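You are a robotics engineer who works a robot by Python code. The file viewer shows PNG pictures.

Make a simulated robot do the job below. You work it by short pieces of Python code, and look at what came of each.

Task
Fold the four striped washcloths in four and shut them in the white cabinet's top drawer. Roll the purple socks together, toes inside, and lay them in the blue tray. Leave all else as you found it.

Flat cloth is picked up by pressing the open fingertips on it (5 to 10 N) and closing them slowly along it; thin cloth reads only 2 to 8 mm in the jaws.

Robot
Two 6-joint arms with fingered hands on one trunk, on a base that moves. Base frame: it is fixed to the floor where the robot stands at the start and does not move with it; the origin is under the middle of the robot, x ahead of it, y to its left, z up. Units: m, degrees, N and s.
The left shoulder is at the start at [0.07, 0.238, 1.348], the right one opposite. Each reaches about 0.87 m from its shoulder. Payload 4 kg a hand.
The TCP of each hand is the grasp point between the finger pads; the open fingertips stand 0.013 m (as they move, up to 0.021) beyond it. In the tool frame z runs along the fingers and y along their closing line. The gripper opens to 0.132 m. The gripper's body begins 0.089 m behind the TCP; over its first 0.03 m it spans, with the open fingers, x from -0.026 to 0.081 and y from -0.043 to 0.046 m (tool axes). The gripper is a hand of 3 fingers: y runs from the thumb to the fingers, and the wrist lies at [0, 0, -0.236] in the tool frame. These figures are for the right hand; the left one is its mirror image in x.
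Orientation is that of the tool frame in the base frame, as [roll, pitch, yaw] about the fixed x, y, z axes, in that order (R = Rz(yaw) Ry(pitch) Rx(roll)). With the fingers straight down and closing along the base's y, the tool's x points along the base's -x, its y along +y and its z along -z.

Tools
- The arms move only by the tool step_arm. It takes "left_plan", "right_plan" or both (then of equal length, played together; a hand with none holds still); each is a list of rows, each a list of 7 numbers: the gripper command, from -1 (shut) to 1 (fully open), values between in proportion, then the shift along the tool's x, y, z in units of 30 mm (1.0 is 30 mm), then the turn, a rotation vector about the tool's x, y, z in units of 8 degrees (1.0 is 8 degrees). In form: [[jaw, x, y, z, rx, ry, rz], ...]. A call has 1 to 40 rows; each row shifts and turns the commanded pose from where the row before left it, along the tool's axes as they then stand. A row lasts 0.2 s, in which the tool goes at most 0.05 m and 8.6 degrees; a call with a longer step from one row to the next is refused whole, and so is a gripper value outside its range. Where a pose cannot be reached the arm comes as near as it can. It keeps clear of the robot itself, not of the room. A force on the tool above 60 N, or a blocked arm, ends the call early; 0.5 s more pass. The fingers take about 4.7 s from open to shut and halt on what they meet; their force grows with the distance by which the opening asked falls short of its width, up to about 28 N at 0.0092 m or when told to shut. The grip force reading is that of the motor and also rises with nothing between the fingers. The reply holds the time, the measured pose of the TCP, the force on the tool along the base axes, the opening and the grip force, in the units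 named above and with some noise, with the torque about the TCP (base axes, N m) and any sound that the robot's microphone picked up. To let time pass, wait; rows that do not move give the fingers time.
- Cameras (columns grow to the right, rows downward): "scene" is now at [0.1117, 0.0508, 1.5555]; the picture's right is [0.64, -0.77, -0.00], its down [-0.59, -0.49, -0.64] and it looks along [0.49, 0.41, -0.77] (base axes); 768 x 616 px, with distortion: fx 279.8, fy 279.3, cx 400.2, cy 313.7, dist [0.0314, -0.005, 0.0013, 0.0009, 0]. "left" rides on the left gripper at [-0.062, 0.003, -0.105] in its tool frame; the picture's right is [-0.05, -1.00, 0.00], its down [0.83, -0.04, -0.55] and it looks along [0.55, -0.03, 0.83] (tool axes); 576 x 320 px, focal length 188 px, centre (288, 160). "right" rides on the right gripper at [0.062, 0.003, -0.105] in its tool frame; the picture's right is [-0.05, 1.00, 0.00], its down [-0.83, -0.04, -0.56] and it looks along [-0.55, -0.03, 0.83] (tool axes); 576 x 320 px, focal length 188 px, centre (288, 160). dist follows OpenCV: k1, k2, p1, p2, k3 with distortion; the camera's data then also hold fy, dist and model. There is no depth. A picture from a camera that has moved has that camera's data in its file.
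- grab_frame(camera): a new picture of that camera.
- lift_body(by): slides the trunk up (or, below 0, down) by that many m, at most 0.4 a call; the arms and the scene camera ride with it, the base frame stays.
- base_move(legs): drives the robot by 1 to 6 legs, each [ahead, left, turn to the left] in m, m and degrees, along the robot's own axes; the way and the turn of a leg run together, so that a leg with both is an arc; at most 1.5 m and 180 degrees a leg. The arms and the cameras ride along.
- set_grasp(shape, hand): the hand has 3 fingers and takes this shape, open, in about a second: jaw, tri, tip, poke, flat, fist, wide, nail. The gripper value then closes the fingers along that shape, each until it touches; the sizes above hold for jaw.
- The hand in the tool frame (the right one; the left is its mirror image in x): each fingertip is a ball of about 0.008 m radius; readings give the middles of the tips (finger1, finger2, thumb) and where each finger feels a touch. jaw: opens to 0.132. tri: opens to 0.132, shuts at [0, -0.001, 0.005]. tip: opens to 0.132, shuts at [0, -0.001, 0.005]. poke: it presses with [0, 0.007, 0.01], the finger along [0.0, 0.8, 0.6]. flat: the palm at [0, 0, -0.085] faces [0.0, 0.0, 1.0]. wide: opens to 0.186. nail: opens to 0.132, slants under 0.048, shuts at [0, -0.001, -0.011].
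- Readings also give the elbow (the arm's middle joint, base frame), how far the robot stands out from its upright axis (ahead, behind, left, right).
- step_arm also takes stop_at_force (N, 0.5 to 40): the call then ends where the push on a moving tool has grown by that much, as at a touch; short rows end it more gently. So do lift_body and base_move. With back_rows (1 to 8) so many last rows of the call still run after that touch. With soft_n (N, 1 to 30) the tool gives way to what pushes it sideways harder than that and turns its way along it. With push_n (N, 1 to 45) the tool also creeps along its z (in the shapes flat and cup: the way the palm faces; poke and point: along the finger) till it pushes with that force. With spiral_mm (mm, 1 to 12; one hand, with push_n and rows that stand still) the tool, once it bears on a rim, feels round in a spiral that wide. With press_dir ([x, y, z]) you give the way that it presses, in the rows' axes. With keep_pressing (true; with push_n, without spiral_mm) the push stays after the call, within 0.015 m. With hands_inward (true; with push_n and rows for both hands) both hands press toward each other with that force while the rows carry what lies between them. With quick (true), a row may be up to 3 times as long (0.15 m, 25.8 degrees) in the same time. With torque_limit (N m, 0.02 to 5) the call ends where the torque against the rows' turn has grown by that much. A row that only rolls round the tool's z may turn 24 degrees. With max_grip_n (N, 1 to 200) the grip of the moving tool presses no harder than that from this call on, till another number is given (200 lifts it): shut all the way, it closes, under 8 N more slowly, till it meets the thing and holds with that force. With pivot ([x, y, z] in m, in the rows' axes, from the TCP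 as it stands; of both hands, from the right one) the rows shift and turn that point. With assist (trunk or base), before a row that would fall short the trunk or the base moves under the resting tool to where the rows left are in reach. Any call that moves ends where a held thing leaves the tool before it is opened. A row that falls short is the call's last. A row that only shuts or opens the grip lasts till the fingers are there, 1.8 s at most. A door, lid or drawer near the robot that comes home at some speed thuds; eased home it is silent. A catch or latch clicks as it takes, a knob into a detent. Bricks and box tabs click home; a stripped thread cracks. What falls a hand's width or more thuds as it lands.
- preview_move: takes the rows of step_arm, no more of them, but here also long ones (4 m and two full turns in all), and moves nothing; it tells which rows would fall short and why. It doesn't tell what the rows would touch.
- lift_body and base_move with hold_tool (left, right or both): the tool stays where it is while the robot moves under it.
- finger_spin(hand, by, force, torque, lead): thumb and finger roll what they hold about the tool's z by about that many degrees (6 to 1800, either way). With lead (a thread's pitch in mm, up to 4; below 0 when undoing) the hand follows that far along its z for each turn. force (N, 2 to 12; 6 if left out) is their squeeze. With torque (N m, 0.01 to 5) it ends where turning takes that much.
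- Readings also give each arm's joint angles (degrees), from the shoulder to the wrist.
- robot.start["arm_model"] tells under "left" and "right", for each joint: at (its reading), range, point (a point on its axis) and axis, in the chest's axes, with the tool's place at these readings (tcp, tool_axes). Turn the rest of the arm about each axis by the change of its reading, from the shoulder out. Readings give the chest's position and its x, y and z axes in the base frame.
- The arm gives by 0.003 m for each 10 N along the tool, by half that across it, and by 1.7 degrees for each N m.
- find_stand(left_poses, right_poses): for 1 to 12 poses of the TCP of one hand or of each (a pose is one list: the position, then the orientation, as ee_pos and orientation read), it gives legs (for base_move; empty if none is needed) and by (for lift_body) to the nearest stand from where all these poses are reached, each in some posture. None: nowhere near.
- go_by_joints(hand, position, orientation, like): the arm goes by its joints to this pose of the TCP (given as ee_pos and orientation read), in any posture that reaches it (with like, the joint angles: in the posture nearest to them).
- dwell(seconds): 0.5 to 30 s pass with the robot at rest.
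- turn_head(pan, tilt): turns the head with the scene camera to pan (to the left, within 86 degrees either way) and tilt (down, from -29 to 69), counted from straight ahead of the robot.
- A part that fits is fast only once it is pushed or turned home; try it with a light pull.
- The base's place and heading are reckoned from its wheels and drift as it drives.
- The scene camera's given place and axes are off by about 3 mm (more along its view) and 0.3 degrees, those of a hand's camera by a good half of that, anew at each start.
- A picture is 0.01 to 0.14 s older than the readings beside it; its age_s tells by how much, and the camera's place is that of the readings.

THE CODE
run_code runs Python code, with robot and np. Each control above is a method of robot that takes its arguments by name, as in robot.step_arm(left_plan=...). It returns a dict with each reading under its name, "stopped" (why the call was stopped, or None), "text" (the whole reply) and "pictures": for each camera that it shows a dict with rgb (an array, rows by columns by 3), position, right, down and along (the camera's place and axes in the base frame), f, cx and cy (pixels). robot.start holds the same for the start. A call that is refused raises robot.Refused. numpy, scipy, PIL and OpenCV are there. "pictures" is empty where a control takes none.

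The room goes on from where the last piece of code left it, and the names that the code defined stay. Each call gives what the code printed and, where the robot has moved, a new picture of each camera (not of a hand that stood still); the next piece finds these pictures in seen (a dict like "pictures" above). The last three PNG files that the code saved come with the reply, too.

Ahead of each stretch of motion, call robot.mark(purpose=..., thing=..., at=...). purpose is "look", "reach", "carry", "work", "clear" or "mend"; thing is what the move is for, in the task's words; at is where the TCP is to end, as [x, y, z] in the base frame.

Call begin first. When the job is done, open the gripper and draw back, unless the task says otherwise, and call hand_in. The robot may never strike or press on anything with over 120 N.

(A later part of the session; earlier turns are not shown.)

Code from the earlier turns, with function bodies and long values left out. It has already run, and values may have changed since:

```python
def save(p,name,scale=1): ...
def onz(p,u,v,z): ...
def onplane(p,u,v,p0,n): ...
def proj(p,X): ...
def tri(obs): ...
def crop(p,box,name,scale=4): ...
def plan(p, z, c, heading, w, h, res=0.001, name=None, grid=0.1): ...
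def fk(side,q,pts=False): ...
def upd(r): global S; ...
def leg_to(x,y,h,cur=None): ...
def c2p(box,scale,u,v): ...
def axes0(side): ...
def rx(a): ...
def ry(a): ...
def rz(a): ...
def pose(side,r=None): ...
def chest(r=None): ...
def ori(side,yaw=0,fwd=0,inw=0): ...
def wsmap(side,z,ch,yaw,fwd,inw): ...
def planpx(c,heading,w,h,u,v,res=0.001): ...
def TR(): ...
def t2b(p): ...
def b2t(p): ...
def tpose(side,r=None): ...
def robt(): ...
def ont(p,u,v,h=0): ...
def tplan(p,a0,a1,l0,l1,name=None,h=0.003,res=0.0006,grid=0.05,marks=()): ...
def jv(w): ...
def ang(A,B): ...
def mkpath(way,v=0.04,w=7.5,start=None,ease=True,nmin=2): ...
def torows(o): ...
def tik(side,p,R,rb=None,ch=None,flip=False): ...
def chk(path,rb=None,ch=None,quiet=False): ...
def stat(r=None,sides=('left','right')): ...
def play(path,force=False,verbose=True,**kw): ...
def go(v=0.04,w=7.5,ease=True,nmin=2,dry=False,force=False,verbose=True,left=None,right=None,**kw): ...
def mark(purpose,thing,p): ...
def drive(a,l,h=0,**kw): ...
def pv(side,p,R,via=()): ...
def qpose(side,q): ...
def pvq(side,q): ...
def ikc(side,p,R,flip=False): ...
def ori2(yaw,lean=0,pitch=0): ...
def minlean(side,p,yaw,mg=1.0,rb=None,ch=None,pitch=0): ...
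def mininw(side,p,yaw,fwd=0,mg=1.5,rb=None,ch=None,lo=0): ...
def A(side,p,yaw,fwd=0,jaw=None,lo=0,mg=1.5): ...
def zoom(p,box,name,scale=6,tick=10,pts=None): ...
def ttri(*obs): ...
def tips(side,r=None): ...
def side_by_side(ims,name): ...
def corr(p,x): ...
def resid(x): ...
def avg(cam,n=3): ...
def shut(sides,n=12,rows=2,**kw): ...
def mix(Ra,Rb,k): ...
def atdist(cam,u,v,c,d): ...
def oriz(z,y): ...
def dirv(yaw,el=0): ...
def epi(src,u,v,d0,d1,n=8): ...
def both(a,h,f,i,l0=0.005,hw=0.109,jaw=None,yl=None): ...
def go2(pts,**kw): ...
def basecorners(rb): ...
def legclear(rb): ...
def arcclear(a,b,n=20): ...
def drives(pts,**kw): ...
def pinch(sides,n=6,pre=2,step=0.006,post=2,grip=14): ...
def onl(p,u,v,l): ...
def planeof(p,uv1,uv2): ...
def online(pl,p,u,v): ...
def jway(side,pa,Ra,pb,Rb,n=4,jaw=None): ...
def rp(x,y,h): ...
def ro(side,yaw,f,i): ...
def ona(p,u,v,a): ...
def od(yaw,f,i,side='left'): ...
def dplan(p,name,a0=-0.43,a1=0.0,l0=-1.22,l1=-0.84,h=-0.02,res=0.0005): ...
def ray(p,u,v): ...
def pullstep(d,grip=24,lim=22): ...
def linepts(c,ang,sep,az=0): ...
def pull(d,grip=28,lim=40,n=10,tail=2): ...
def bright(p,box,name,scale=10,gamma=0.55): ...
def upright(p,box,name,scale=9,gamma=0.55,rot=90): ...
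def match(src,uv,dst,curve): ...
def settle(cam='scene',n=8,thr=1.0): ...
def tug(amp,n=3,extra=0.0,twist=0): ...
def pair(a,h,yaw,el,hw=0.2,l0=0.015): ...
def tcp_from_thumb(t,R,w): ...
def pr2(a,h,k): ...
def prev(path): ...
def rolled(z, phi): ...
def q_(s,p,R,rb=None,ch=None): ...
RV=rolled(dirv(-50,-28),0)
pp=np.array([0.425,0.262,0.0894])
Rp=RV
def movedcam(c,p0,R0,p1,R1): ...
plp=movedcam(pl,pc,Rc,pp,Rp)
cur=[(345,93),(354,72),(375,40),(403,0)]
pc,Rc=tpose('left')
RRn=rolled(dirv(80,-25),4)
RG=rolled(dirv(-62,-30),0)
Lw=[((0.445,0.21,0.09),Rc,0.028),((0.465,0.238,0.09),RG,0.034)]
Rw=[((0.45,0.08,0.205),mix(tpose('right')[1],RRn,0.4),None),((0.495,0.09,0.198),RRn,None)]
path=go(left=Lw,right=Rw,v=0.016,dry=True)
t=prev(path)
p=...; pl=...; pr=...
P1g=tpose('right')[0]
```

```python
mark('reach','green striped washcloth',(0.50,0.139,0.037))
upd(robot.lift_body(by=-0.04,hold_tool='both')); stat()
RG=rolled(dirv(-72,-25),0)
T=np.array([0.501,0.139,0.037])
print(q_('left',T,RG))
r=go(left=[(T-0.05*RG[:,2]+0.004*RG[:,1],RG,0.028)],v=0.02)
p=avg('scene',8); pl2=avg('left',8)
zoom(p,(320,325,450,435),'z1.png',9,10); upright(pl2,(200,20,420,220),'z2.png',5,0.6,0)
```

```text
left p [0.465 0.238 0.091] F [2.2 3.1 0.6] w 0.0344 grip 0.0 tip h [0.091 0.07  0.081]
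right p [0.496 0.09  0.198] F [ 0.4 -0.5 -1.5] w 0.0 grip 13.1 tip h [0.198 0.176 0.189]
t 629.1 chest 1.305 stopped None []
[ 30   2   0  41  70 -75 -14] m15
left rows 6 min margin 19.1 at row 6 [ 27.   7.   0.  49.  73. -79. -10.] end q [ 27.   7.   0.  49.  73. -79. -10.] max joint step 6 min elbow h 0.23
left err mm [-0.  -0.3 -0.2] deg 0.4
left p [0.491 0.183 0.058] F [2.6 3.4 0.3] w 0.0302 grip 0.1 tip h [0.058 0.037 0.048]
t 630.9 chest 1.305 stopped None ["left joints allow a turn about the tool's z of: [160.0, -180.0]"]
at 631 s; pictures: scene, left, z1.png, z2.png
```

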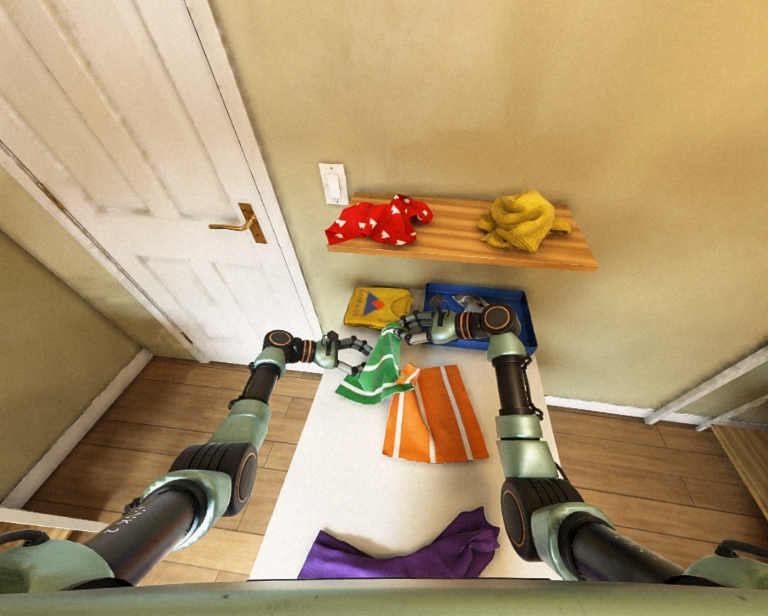

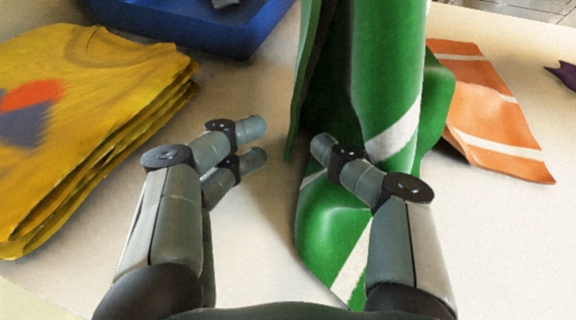

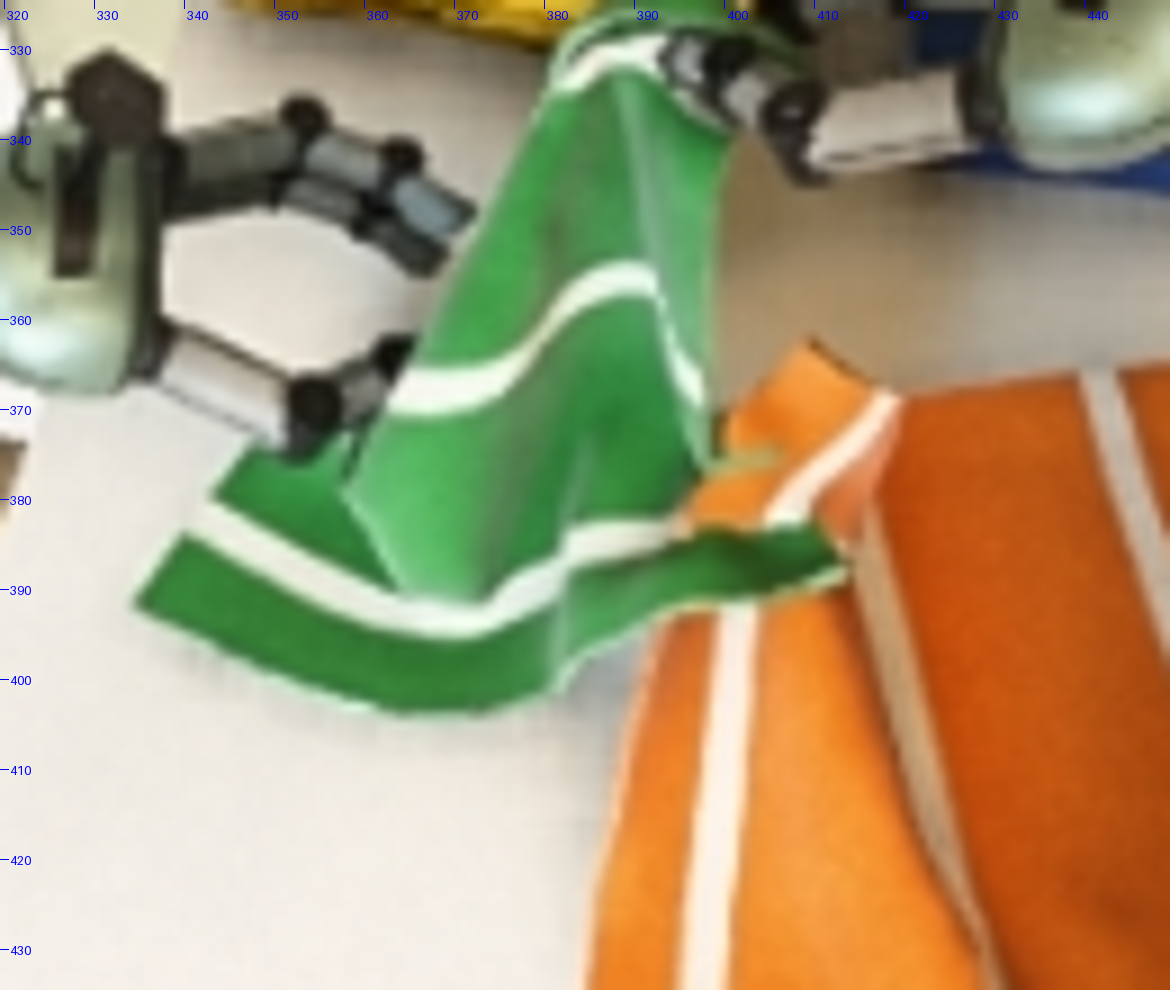

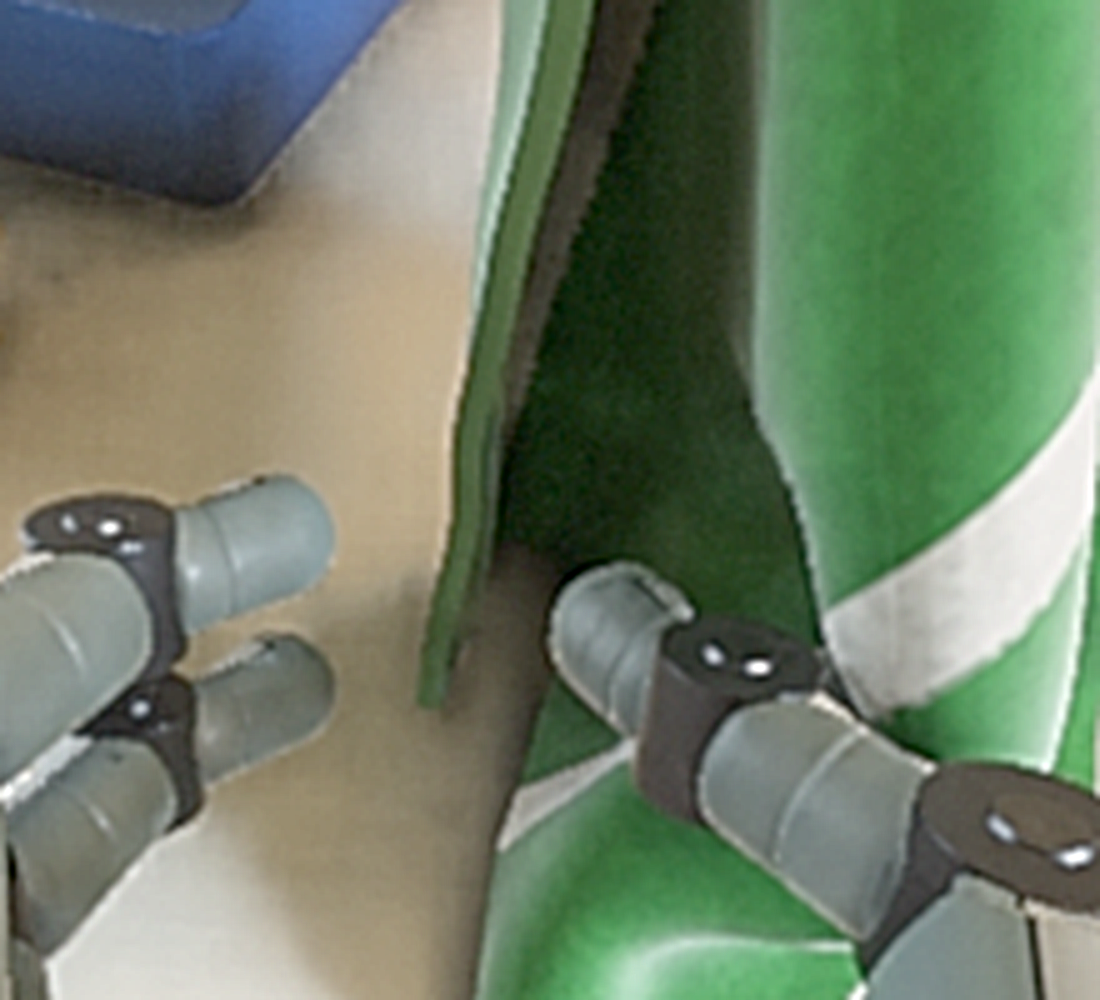

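```python
X,e=ttri((pl,293.5,124),(pl2,286.3,161.5)); print(X,e,[np.round(ont(pl2,286.3,161.5,h),3) for h in (0.005,0.015,0.025)])
if e.max()<3 and 0.0<X[2]<0.04:
    T=X+0.023*np.array([0,-0.12,0.99])+0.02*np.array([0.2,-0.97,0.1]); T[2]=max(T[2],0.031); print(T)
    r=go(left=[(T-0.02*RG[:,2]+0.002*RG[:,1],RG,0.026),(T,RG,0.02)],v=0.012,verbose=False)
    shut(('left',),13)
    p=avg('scene',6); pl=avg('left',5)
    zoom(p,(320,325,450,435),'z1.png',9,10); upright(pl,(200,20,420,240),'z2.png',5,0.6,0)
```

```text
[0.495 0.168 0.016] [1.  1.3] [array([0.497, 0.163, 0.005]), array([0.496, 0.169, 0.015]), array([0.494, 0.174, 0.025])]
[0.499 0.146 0.041]
left p [0.499 0.146 0.04 ] F [2.9 3.9 0.2] w 0.007 grip 12.3 tip h [0.042 0.019 0.032]
t 634.2 chest 1.305 stopped None ['left_mean force: [-4.02, 2.42, 0.27]', 'right_mean force: [0.45, 0.3, -1.54]', "left joints allow a turn about the tool's z of: [160.0, -180.0]"]
at 634 s; pictures: scene, left, z1.png, z2.png
```

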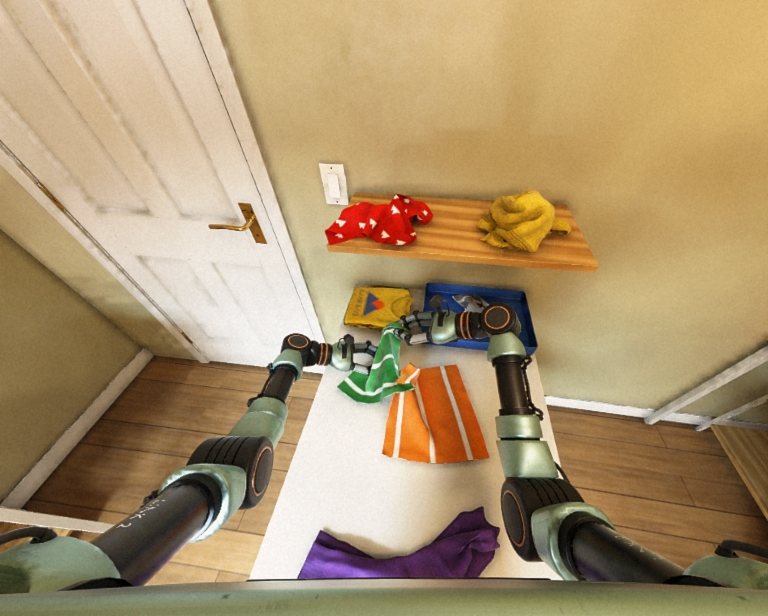

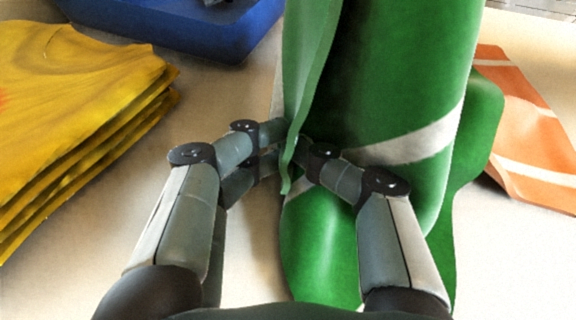

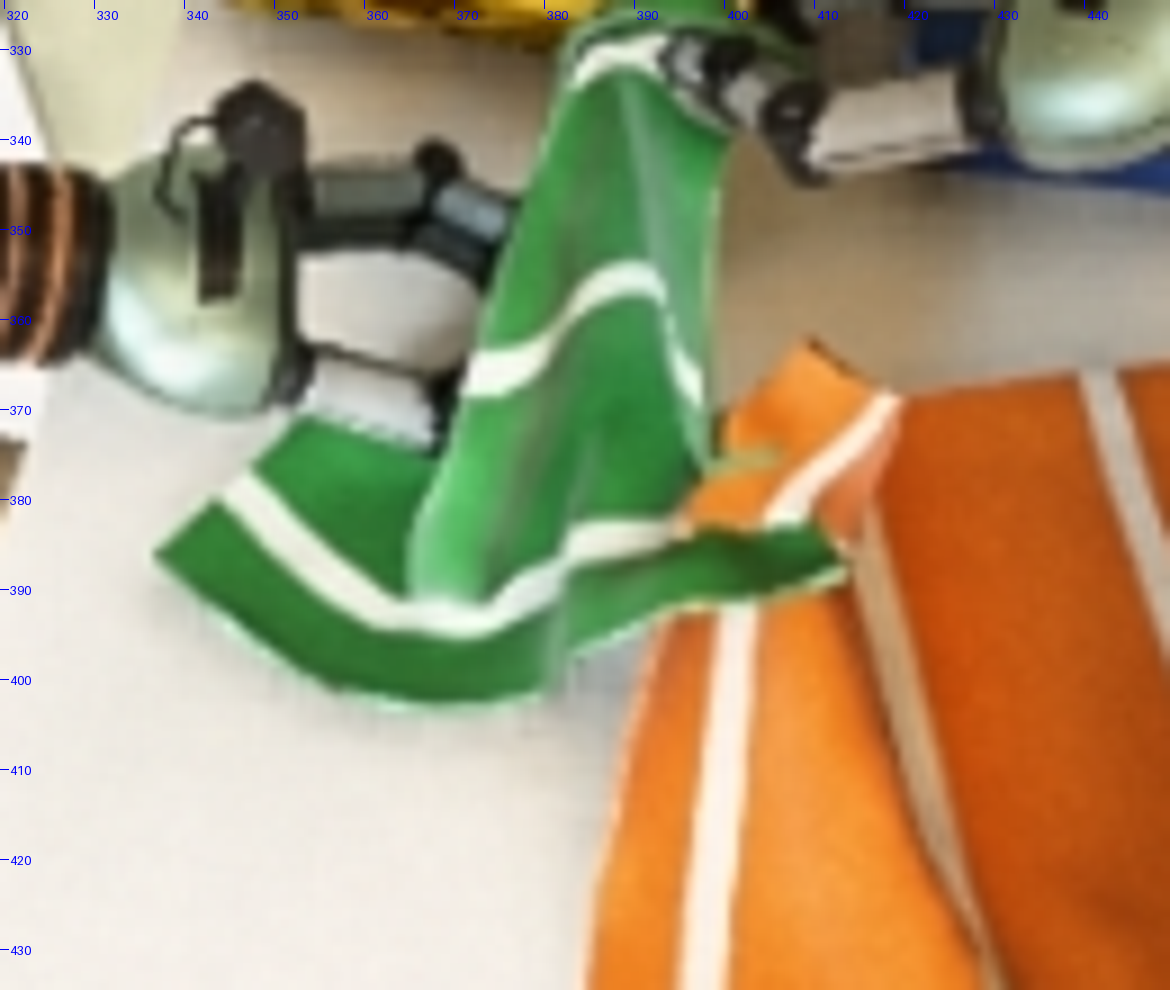

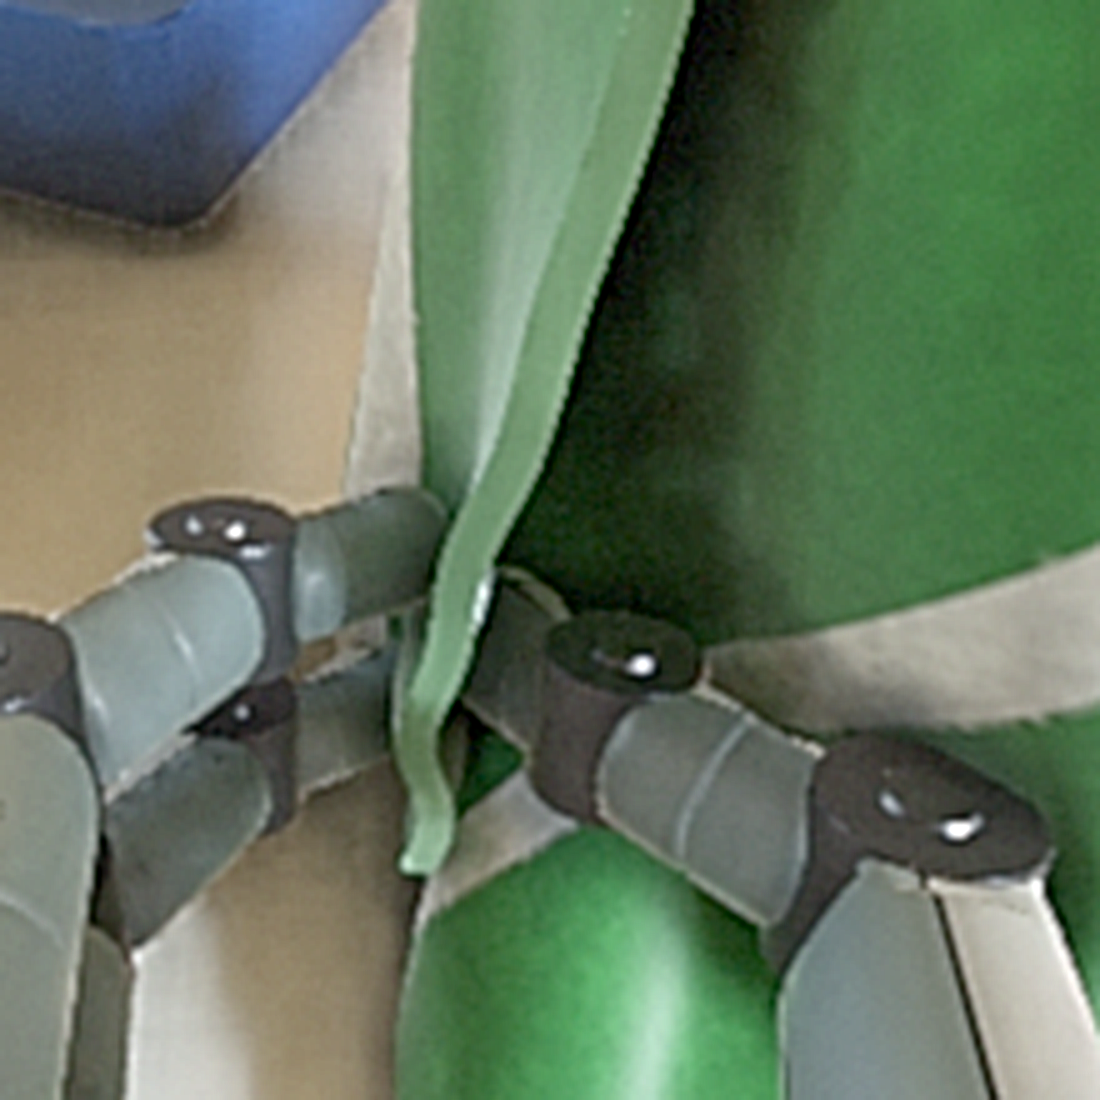

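```python
RLh=ori('left',0,28,20)
print(q_('left',(0.385,0.303,0.25),RLh))
Lw=[((0.492,0.215,0.095),mix(RG,RLh,0.3),None),((0.45,0.285,0.185),mix(RG,RLh,0.7),None),((0.385,0.30,0.25),RLh,None)]
Rw=[((0.49,0.10,0.198),rolled(dirv(84,-25),4),None),((0.47,0.112,0.195),rolled(dirv(90,-24),4),None),((0.452,0.113,0.185),rolled(dirv(94,-24),4),None)]
path=go(left=Lw,right=Rw,v=0.022,dry=True); t=prev(path); print(t)
print([round(float(np.linalg.norm(a[0]-b[0])),3) for a,b in zip(path['left'],path['right'])])
if 'every row is in reach' in t:
    mark('work','green striped washcloth',Lw[-1][0])
    r=play(path); settle(n=6)
    p=avg('scene',8); pr=avg('right',3); pl=avg('left',3)
    zoom(p,(290,310,500,480),'z1.png',6,20); save(pr,'r.png',2); save(pl,'l.png',2)
```

```text
[ 11  29   0 125  53 -98  14] m17
left rows 16 min margin 15.8 at row 1 [ 28.   3.   0.  46.  69. -76. -11.] end q [ 11.  29.   0. 125.  52. -99.  14.] max joint step 6 min elbow h 0.25
right rows 16 min margin 2.8 at row 16 [ 19.  -8.   0.  84.  58. -91.  18.] end q [ 19.  -8.   0.  84.  58. -91.  18.] max joint step 1 min elbow h 0.23
every row is in reach
left fingertips at the last pose, as now bent (base frame): [[-0.882, 1.03, 1.032], [-0.905, 1.032, 1.024], [-0.893, 1.017, 1.023]]
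right fingertips at the last pose, as now bent (base frame): [[-0.725, 1.111, 0.971], [-0.716, 1.11, 0.949], [-0.717, 1.099, 0.962]]
[0.167, 0.165, 0.161, 0.158, 0.156, 0.154, 0.155, 0.157, 0.16, 0.165, 0.171, 0.176, 0.181, 0.189, 0.198, 0.205, 0.209]
left rows 16 min margin 15.8 at row 1 [ 28.   3.   0.  46.  69. -76. -11.] end q [ 11.  29.   0. 125.  52. -99.  14.] max joint step 6 min elbow h 0.25
right rows 16 min margin 2.8 at row 16 [ 19.  -8.   0.  84.  58. -91.  18.] end q [ 19.  -8.   0.  84.  58. -91.  18.] max joint step 1 min elbow h 0.23
left err mm [-1.6  0.2 -0.9] deg 0.6
right err mm [-1.4  1.8  0.3] deg 0.4
left p [0.383 0.3   0.249] F [ 2.5 -1.9 -0.6] w 0.0031 grip 12.5 tip h [0.246 0.237 0.236]
right p [0.451 0.115 0.185] F [-0.7  2.8  0.2] w 0.0 grip 13.3 tip h [0.185 0.164 0.176]
t 638.0 chest 1.305 stopped None ["left joints allow a turn about the tool's z of: [180.0, -150.0]", "right joints allow a turn about the tool's z of: [150.0, -190.0]"]
diff 0;
at 639 s; pictures: scene, right, left, z1.png, r.png, l.png
```

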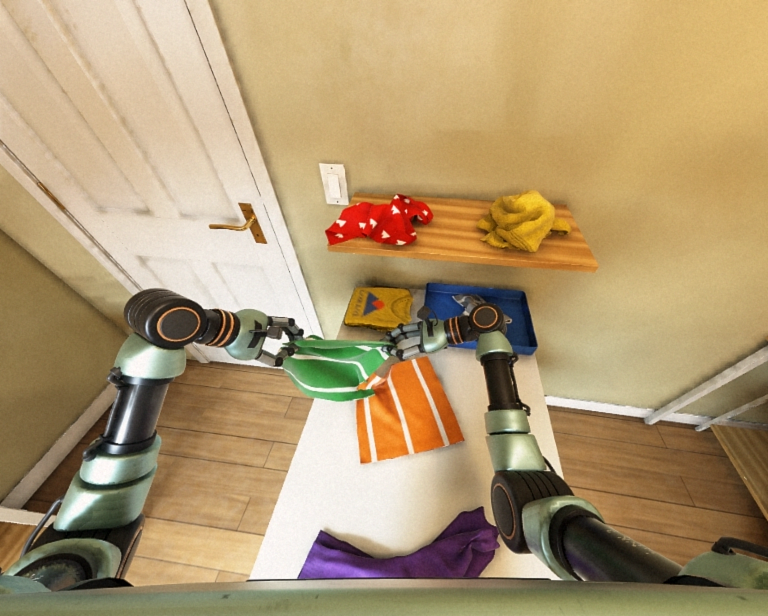

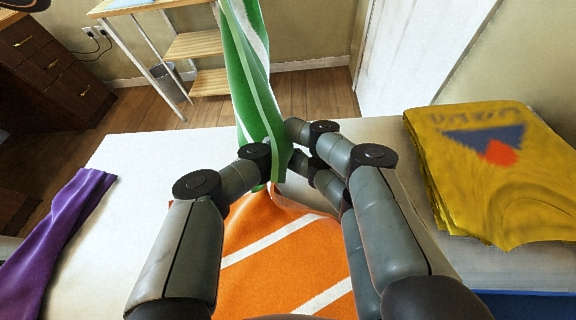

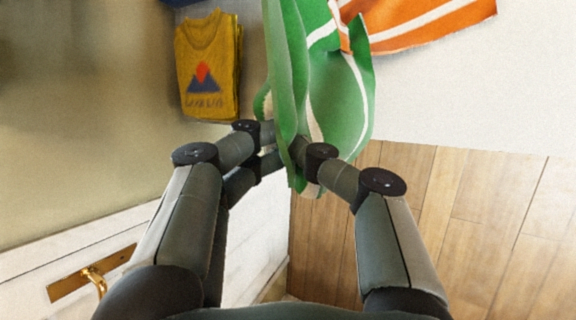

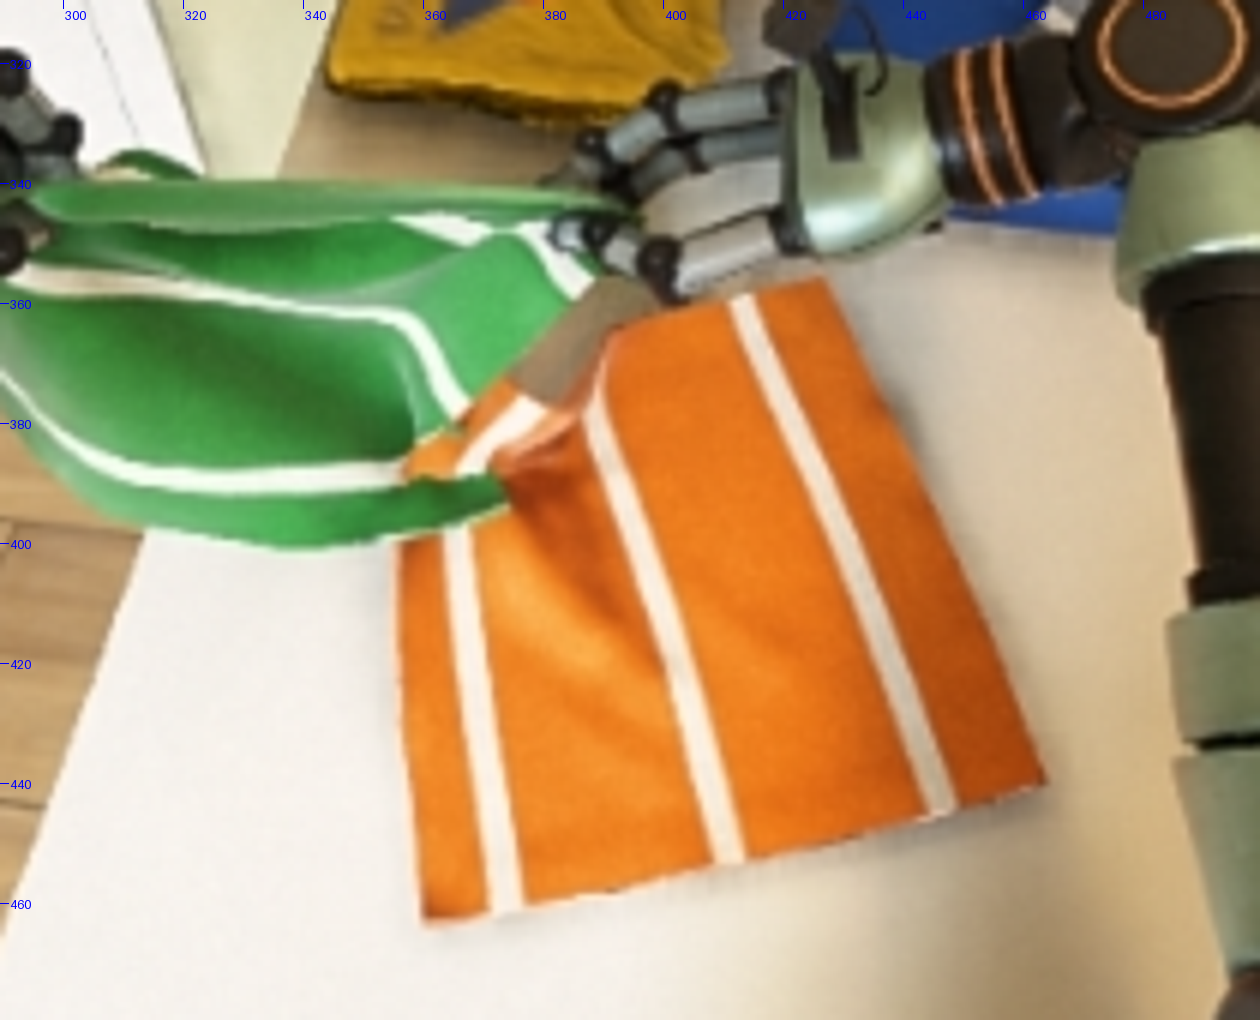

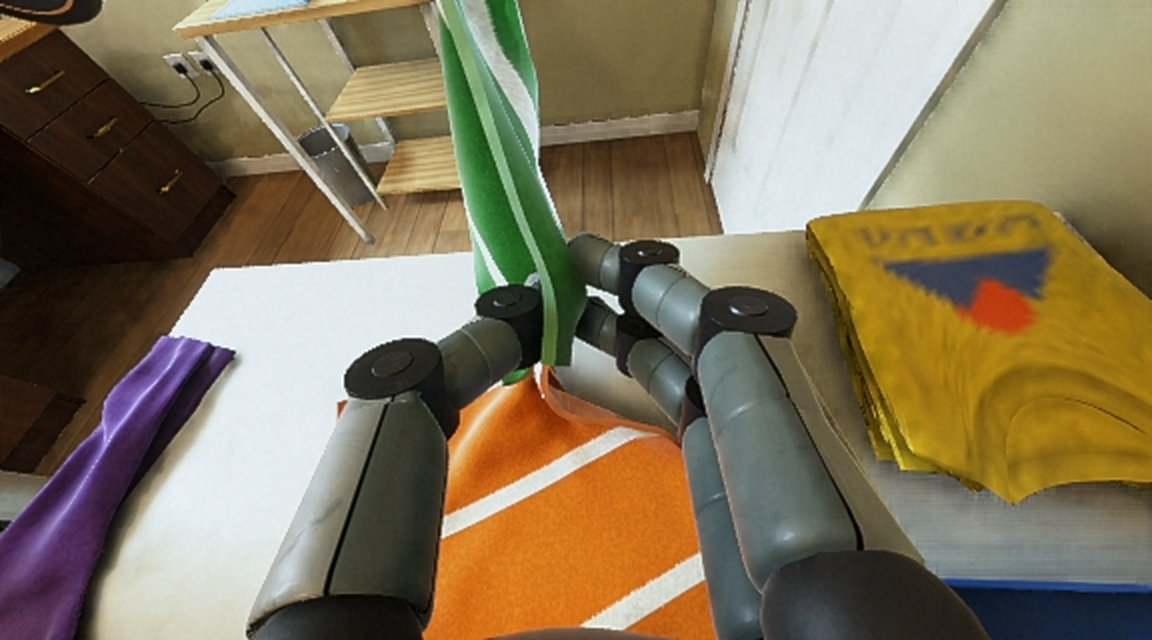

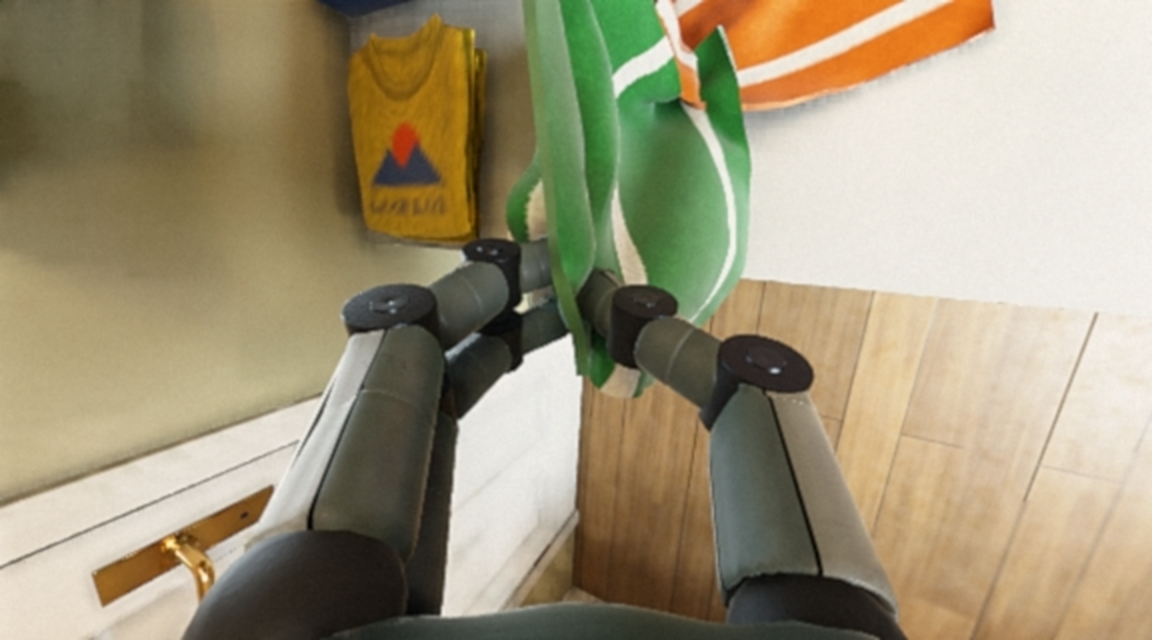

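```python
RG=rolled(dirv(-72,-16),0)
RRn=rolled(dirv(86,-24),4)
Lw=[((0.43,0.255,0.18),mix(RLh,RG,0.5),None),((0.453,0.158,0.097),RG,None)]
Rw=[((0.452,0.105,0.215),mix(tpose('right')[1],RRn,0.5),None),((0.452,0.095,0.255),RRn,None)]
path=go(left=Lw,right=Rw,v=0.022,dry=True); t=prev(path); print(t)
print([round(float(np.linalg.norm(a[0]-b[0])),3) for a,b in zip(path['left'],path['right'])])
if 'every row is in reach' in t:
    mark('mend','green striped washcloth',Lw[-1][0])
    r=play(path)
    pl=avg('left',3); save(pl,'l0.png',2)
    r=go(left=[(None,None,0.022)],nmin=4,verbose=False); stat()
    settle('left',n=5)
    p=avg('scene',8); pl=avg('left',5)
    zoom(p,(290,290,500,480),'z1.png',5,20); save(pl,'l.png',2)
```

```text
left rows 13 min margin 16.7 at row 13 [ 17.   7.   0.  66.  82. -81.  -5.] end q [ 17.   7.   0.  66.  82. -81.  -5.] max joint step 6 min elbow h 0.23
right rows 13 min margin 2.4 at row 1 [ 19.  -8.   0.  85.  58. -91.  19.] end q [ 17.  -7.   0. 101.  56. -92.  33.] max joint step 2 min elbow h 0.23
every row is in reach
left fingertips at the last pose, as now bent (base frame): [[-0.756, 1.115, 0.885], [-0.761, 1.112, 0.862], [-0.755, 1.1, 0.874]]
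right fingertips at the last pose, as now bent (base frame): [[-0.704, 1.116, 1.041], [-0.695, 1.114, 1.019], [-0.698, 1.102, 1.031]]
[0.207, 0.201, 0.19, 0.178, 0.168, 0.159, 0.154, 0.15, 0.148, 0.149, 0.153, 0.159, 0.166, 0.17]
left rows 13 min margin 16.7 at row 13 [ 17.   7.   0.  66.  82. -81.  -5.] end q [ 17.   7.   0.  66.  82. -81.  -5.] max joint step 6 min elbow h 0.23
right rows 13 min margin 2.4 at row 1 [ 19.  -8.   0.  85.  58. -91.  19.] end q [ 17.  -7.   0. 101.  56. -92.  33.] max joint step 2 min elbow h 0.23
left err mm [ 0.1  1.1 -0.2] deg 0.5
right err mm [ 0.7 -1.4 -0.1] deg 0.3
left p [0.453 0.159 0.097] F [ 2.6  3.1 -0.1] w 0.0028 grip 12.5 tip h [0.099 0.076 0.088]
right p [0.453 0.094 0.255] F [ 0.4 -0.3 -2. ] w 0.0 grip 13.3 tip h [0.255 0.233 0.245]
t 642.0 chest 1.305 stopped None ["left joints allow a turn about the tool's z of: [160.0, -170.0]", "right joints allow a turn about the tool's z of: [140.0, -200.0]"]
left p [0.453 0.159 0.097] F [ 2.8  3.4 -0.6] w 0.0207 grip 0.0 tip h [0.098 0.075 0.088]
right p [0.453 0.093 0.255] F [ 0.5 -0.4 -1.5] w 0.0 grip 13.2 tip h [0.255 0.233 0.245]
t 644.2 chest 1.305 stopped None ['left_mean force: [-3.46, 2.43, -0.45]', 'right_mean force: [0.32, 0.5, -1.74]', "left joints allow a turn about the tool's z of: [160.0, -170.0]"]
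diff 6572; diff 106; diff 77; diff 0;
at 645 s; pictures: scene, right, left, l0.png, z1.png, l.png
```

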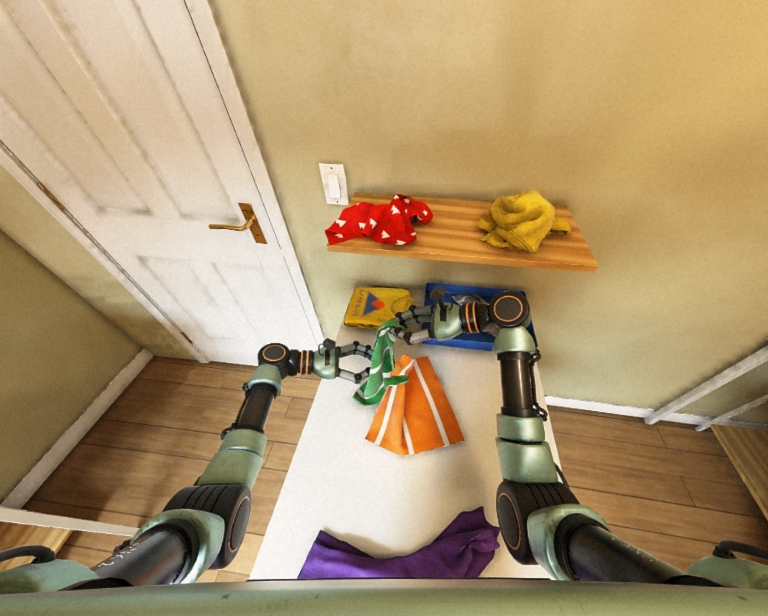

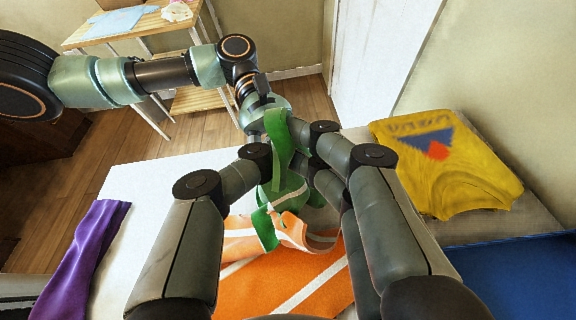

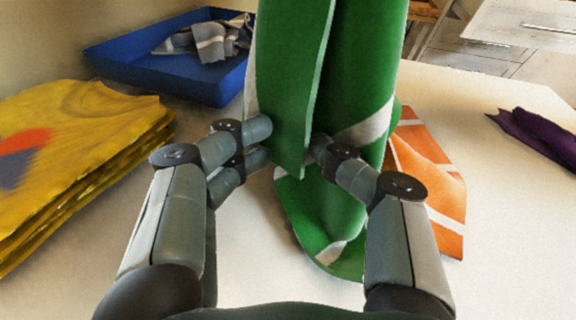

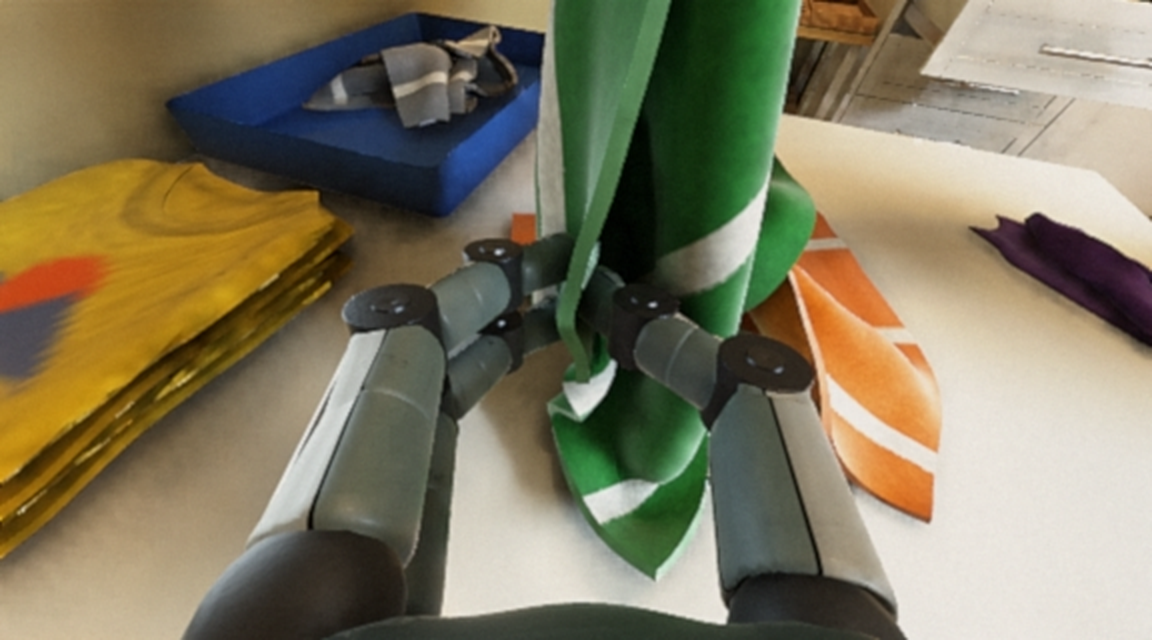

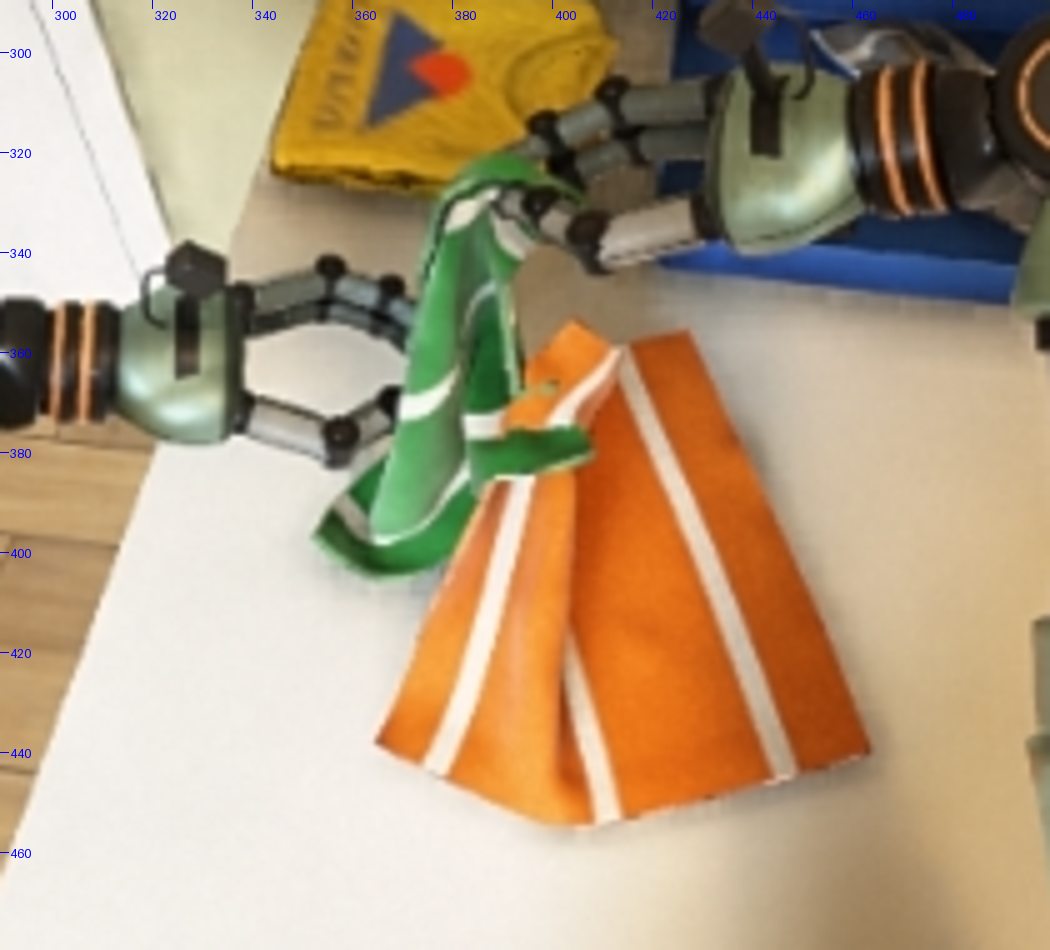

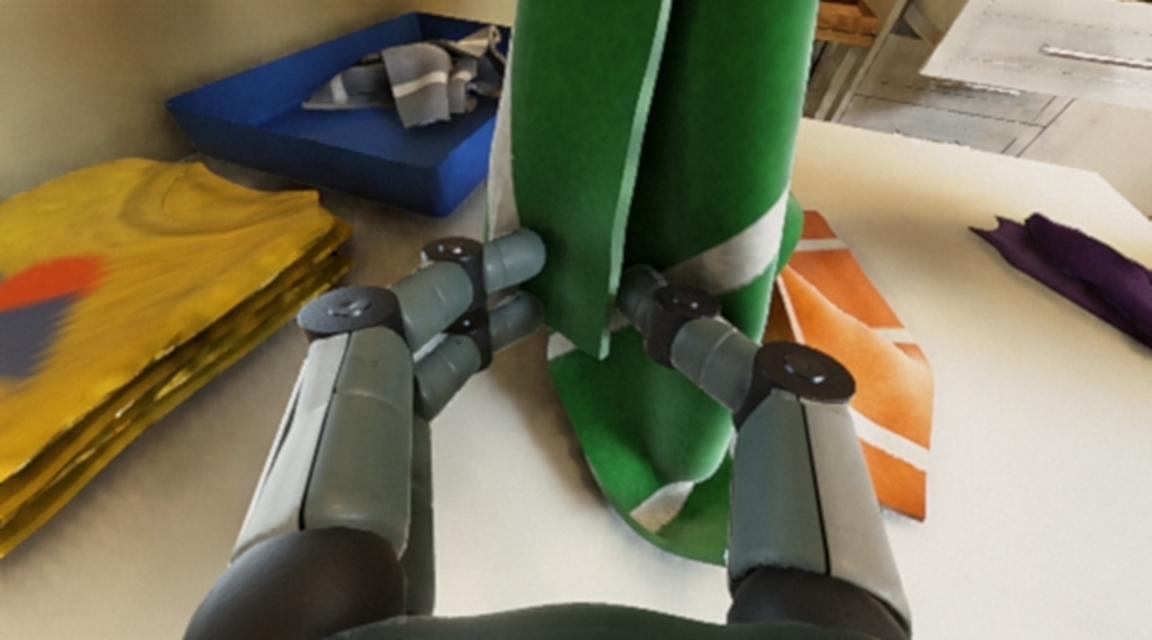

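```python
pc,Rc=tpose('left')
r=go(left=[(pc+[0,0,0.006]+0.002*Rc[:,2]-0.002*Rc[:,1],Rc,0.016)],v=0.005,verbose=False)
shut(('left',),13)
pl=avg('left',5); upright(pl,(200,40,420,260),'z2.png',5,0.6,0)
```

```text
left p [0.451 0.157 0.101] F [ 2.8  3.8 -0.4] w 0.0064 grip 12.9 tip h [0.104 0.081 0.093]
t 647.6 chest 1.305 stopped None ['left_mean force: [-3.97, 2.29, -0.62]', 'right_mean force: [0.36, 0.58, -1.59]', "left joints allow a turn about the tool's z of: [170.0, -170.0]"]
at 648 s; pictures: scene, left, z2.png
```

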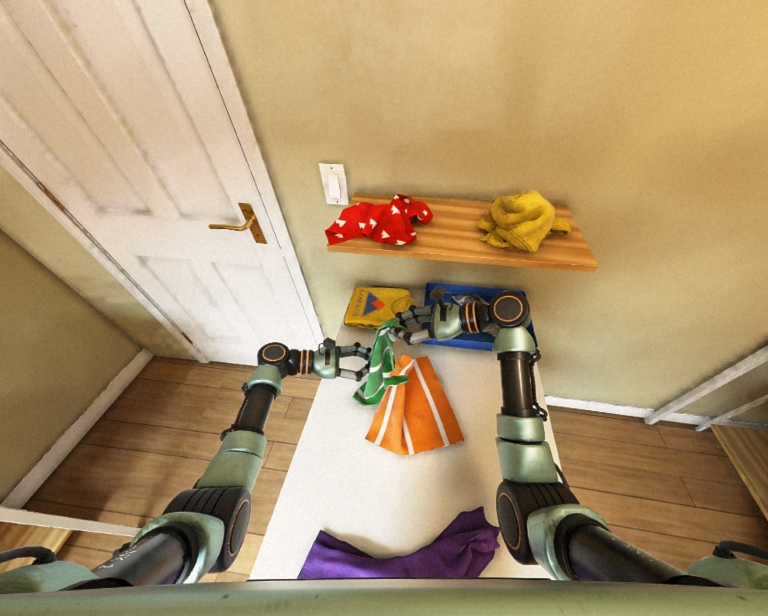

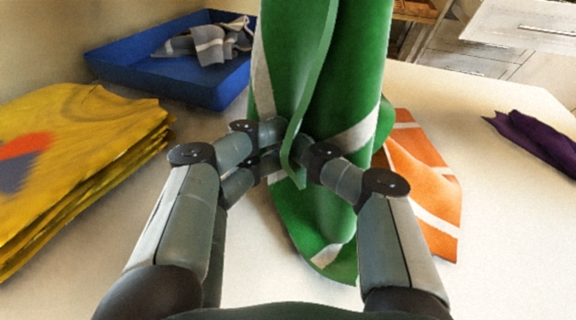

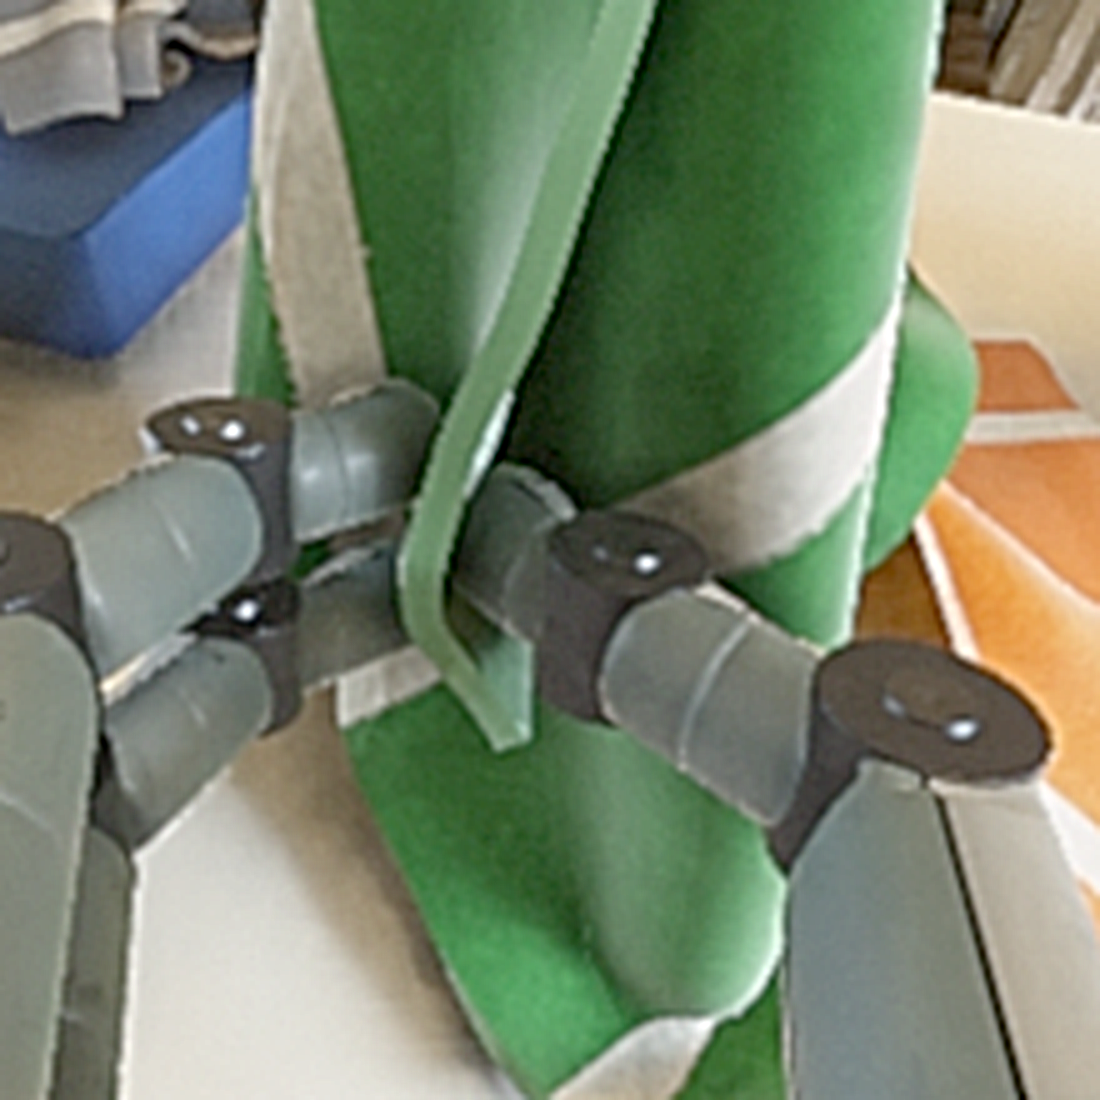

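```python
pc,Rc=tpose('left')
mark('work','green striped washcloth',pc+[-0.003,0.045,0.012])
r=go(left=[(pc+[-0.003,0.045,0.012],Rc,None)],v=0.014)
pl=avg('left',5); upright(pl,(180,20,440,280),'z2.png',4,0.6,0)
p=avg('scene',6); zoom(p,(310,300,470,450),'z1.png',7,20)
```

```text
left rows 6 min margin 17.0 at row 1 [ 16.   7.   0.  68.  81. -81.  -3.] end q [ 17.  13.   0.  67.  86. -83.  -3.] max joint step 1 min elbow h 0.23
left err mm [ 0.5 -0.7  0. ] deg 0.1
left p [0.449 0.201 0.113] F [2.6 3.2 0.6] w 0.0042 grip 12.6 tip h [0.116 0.093 0.105]
t 649.2 chest 1.305 stopped None ["left joints allow a turn about the tool's z of: [170.0, -170.0]"]
at 649 s; pictures: scene, left, z2.png, z1.png
```

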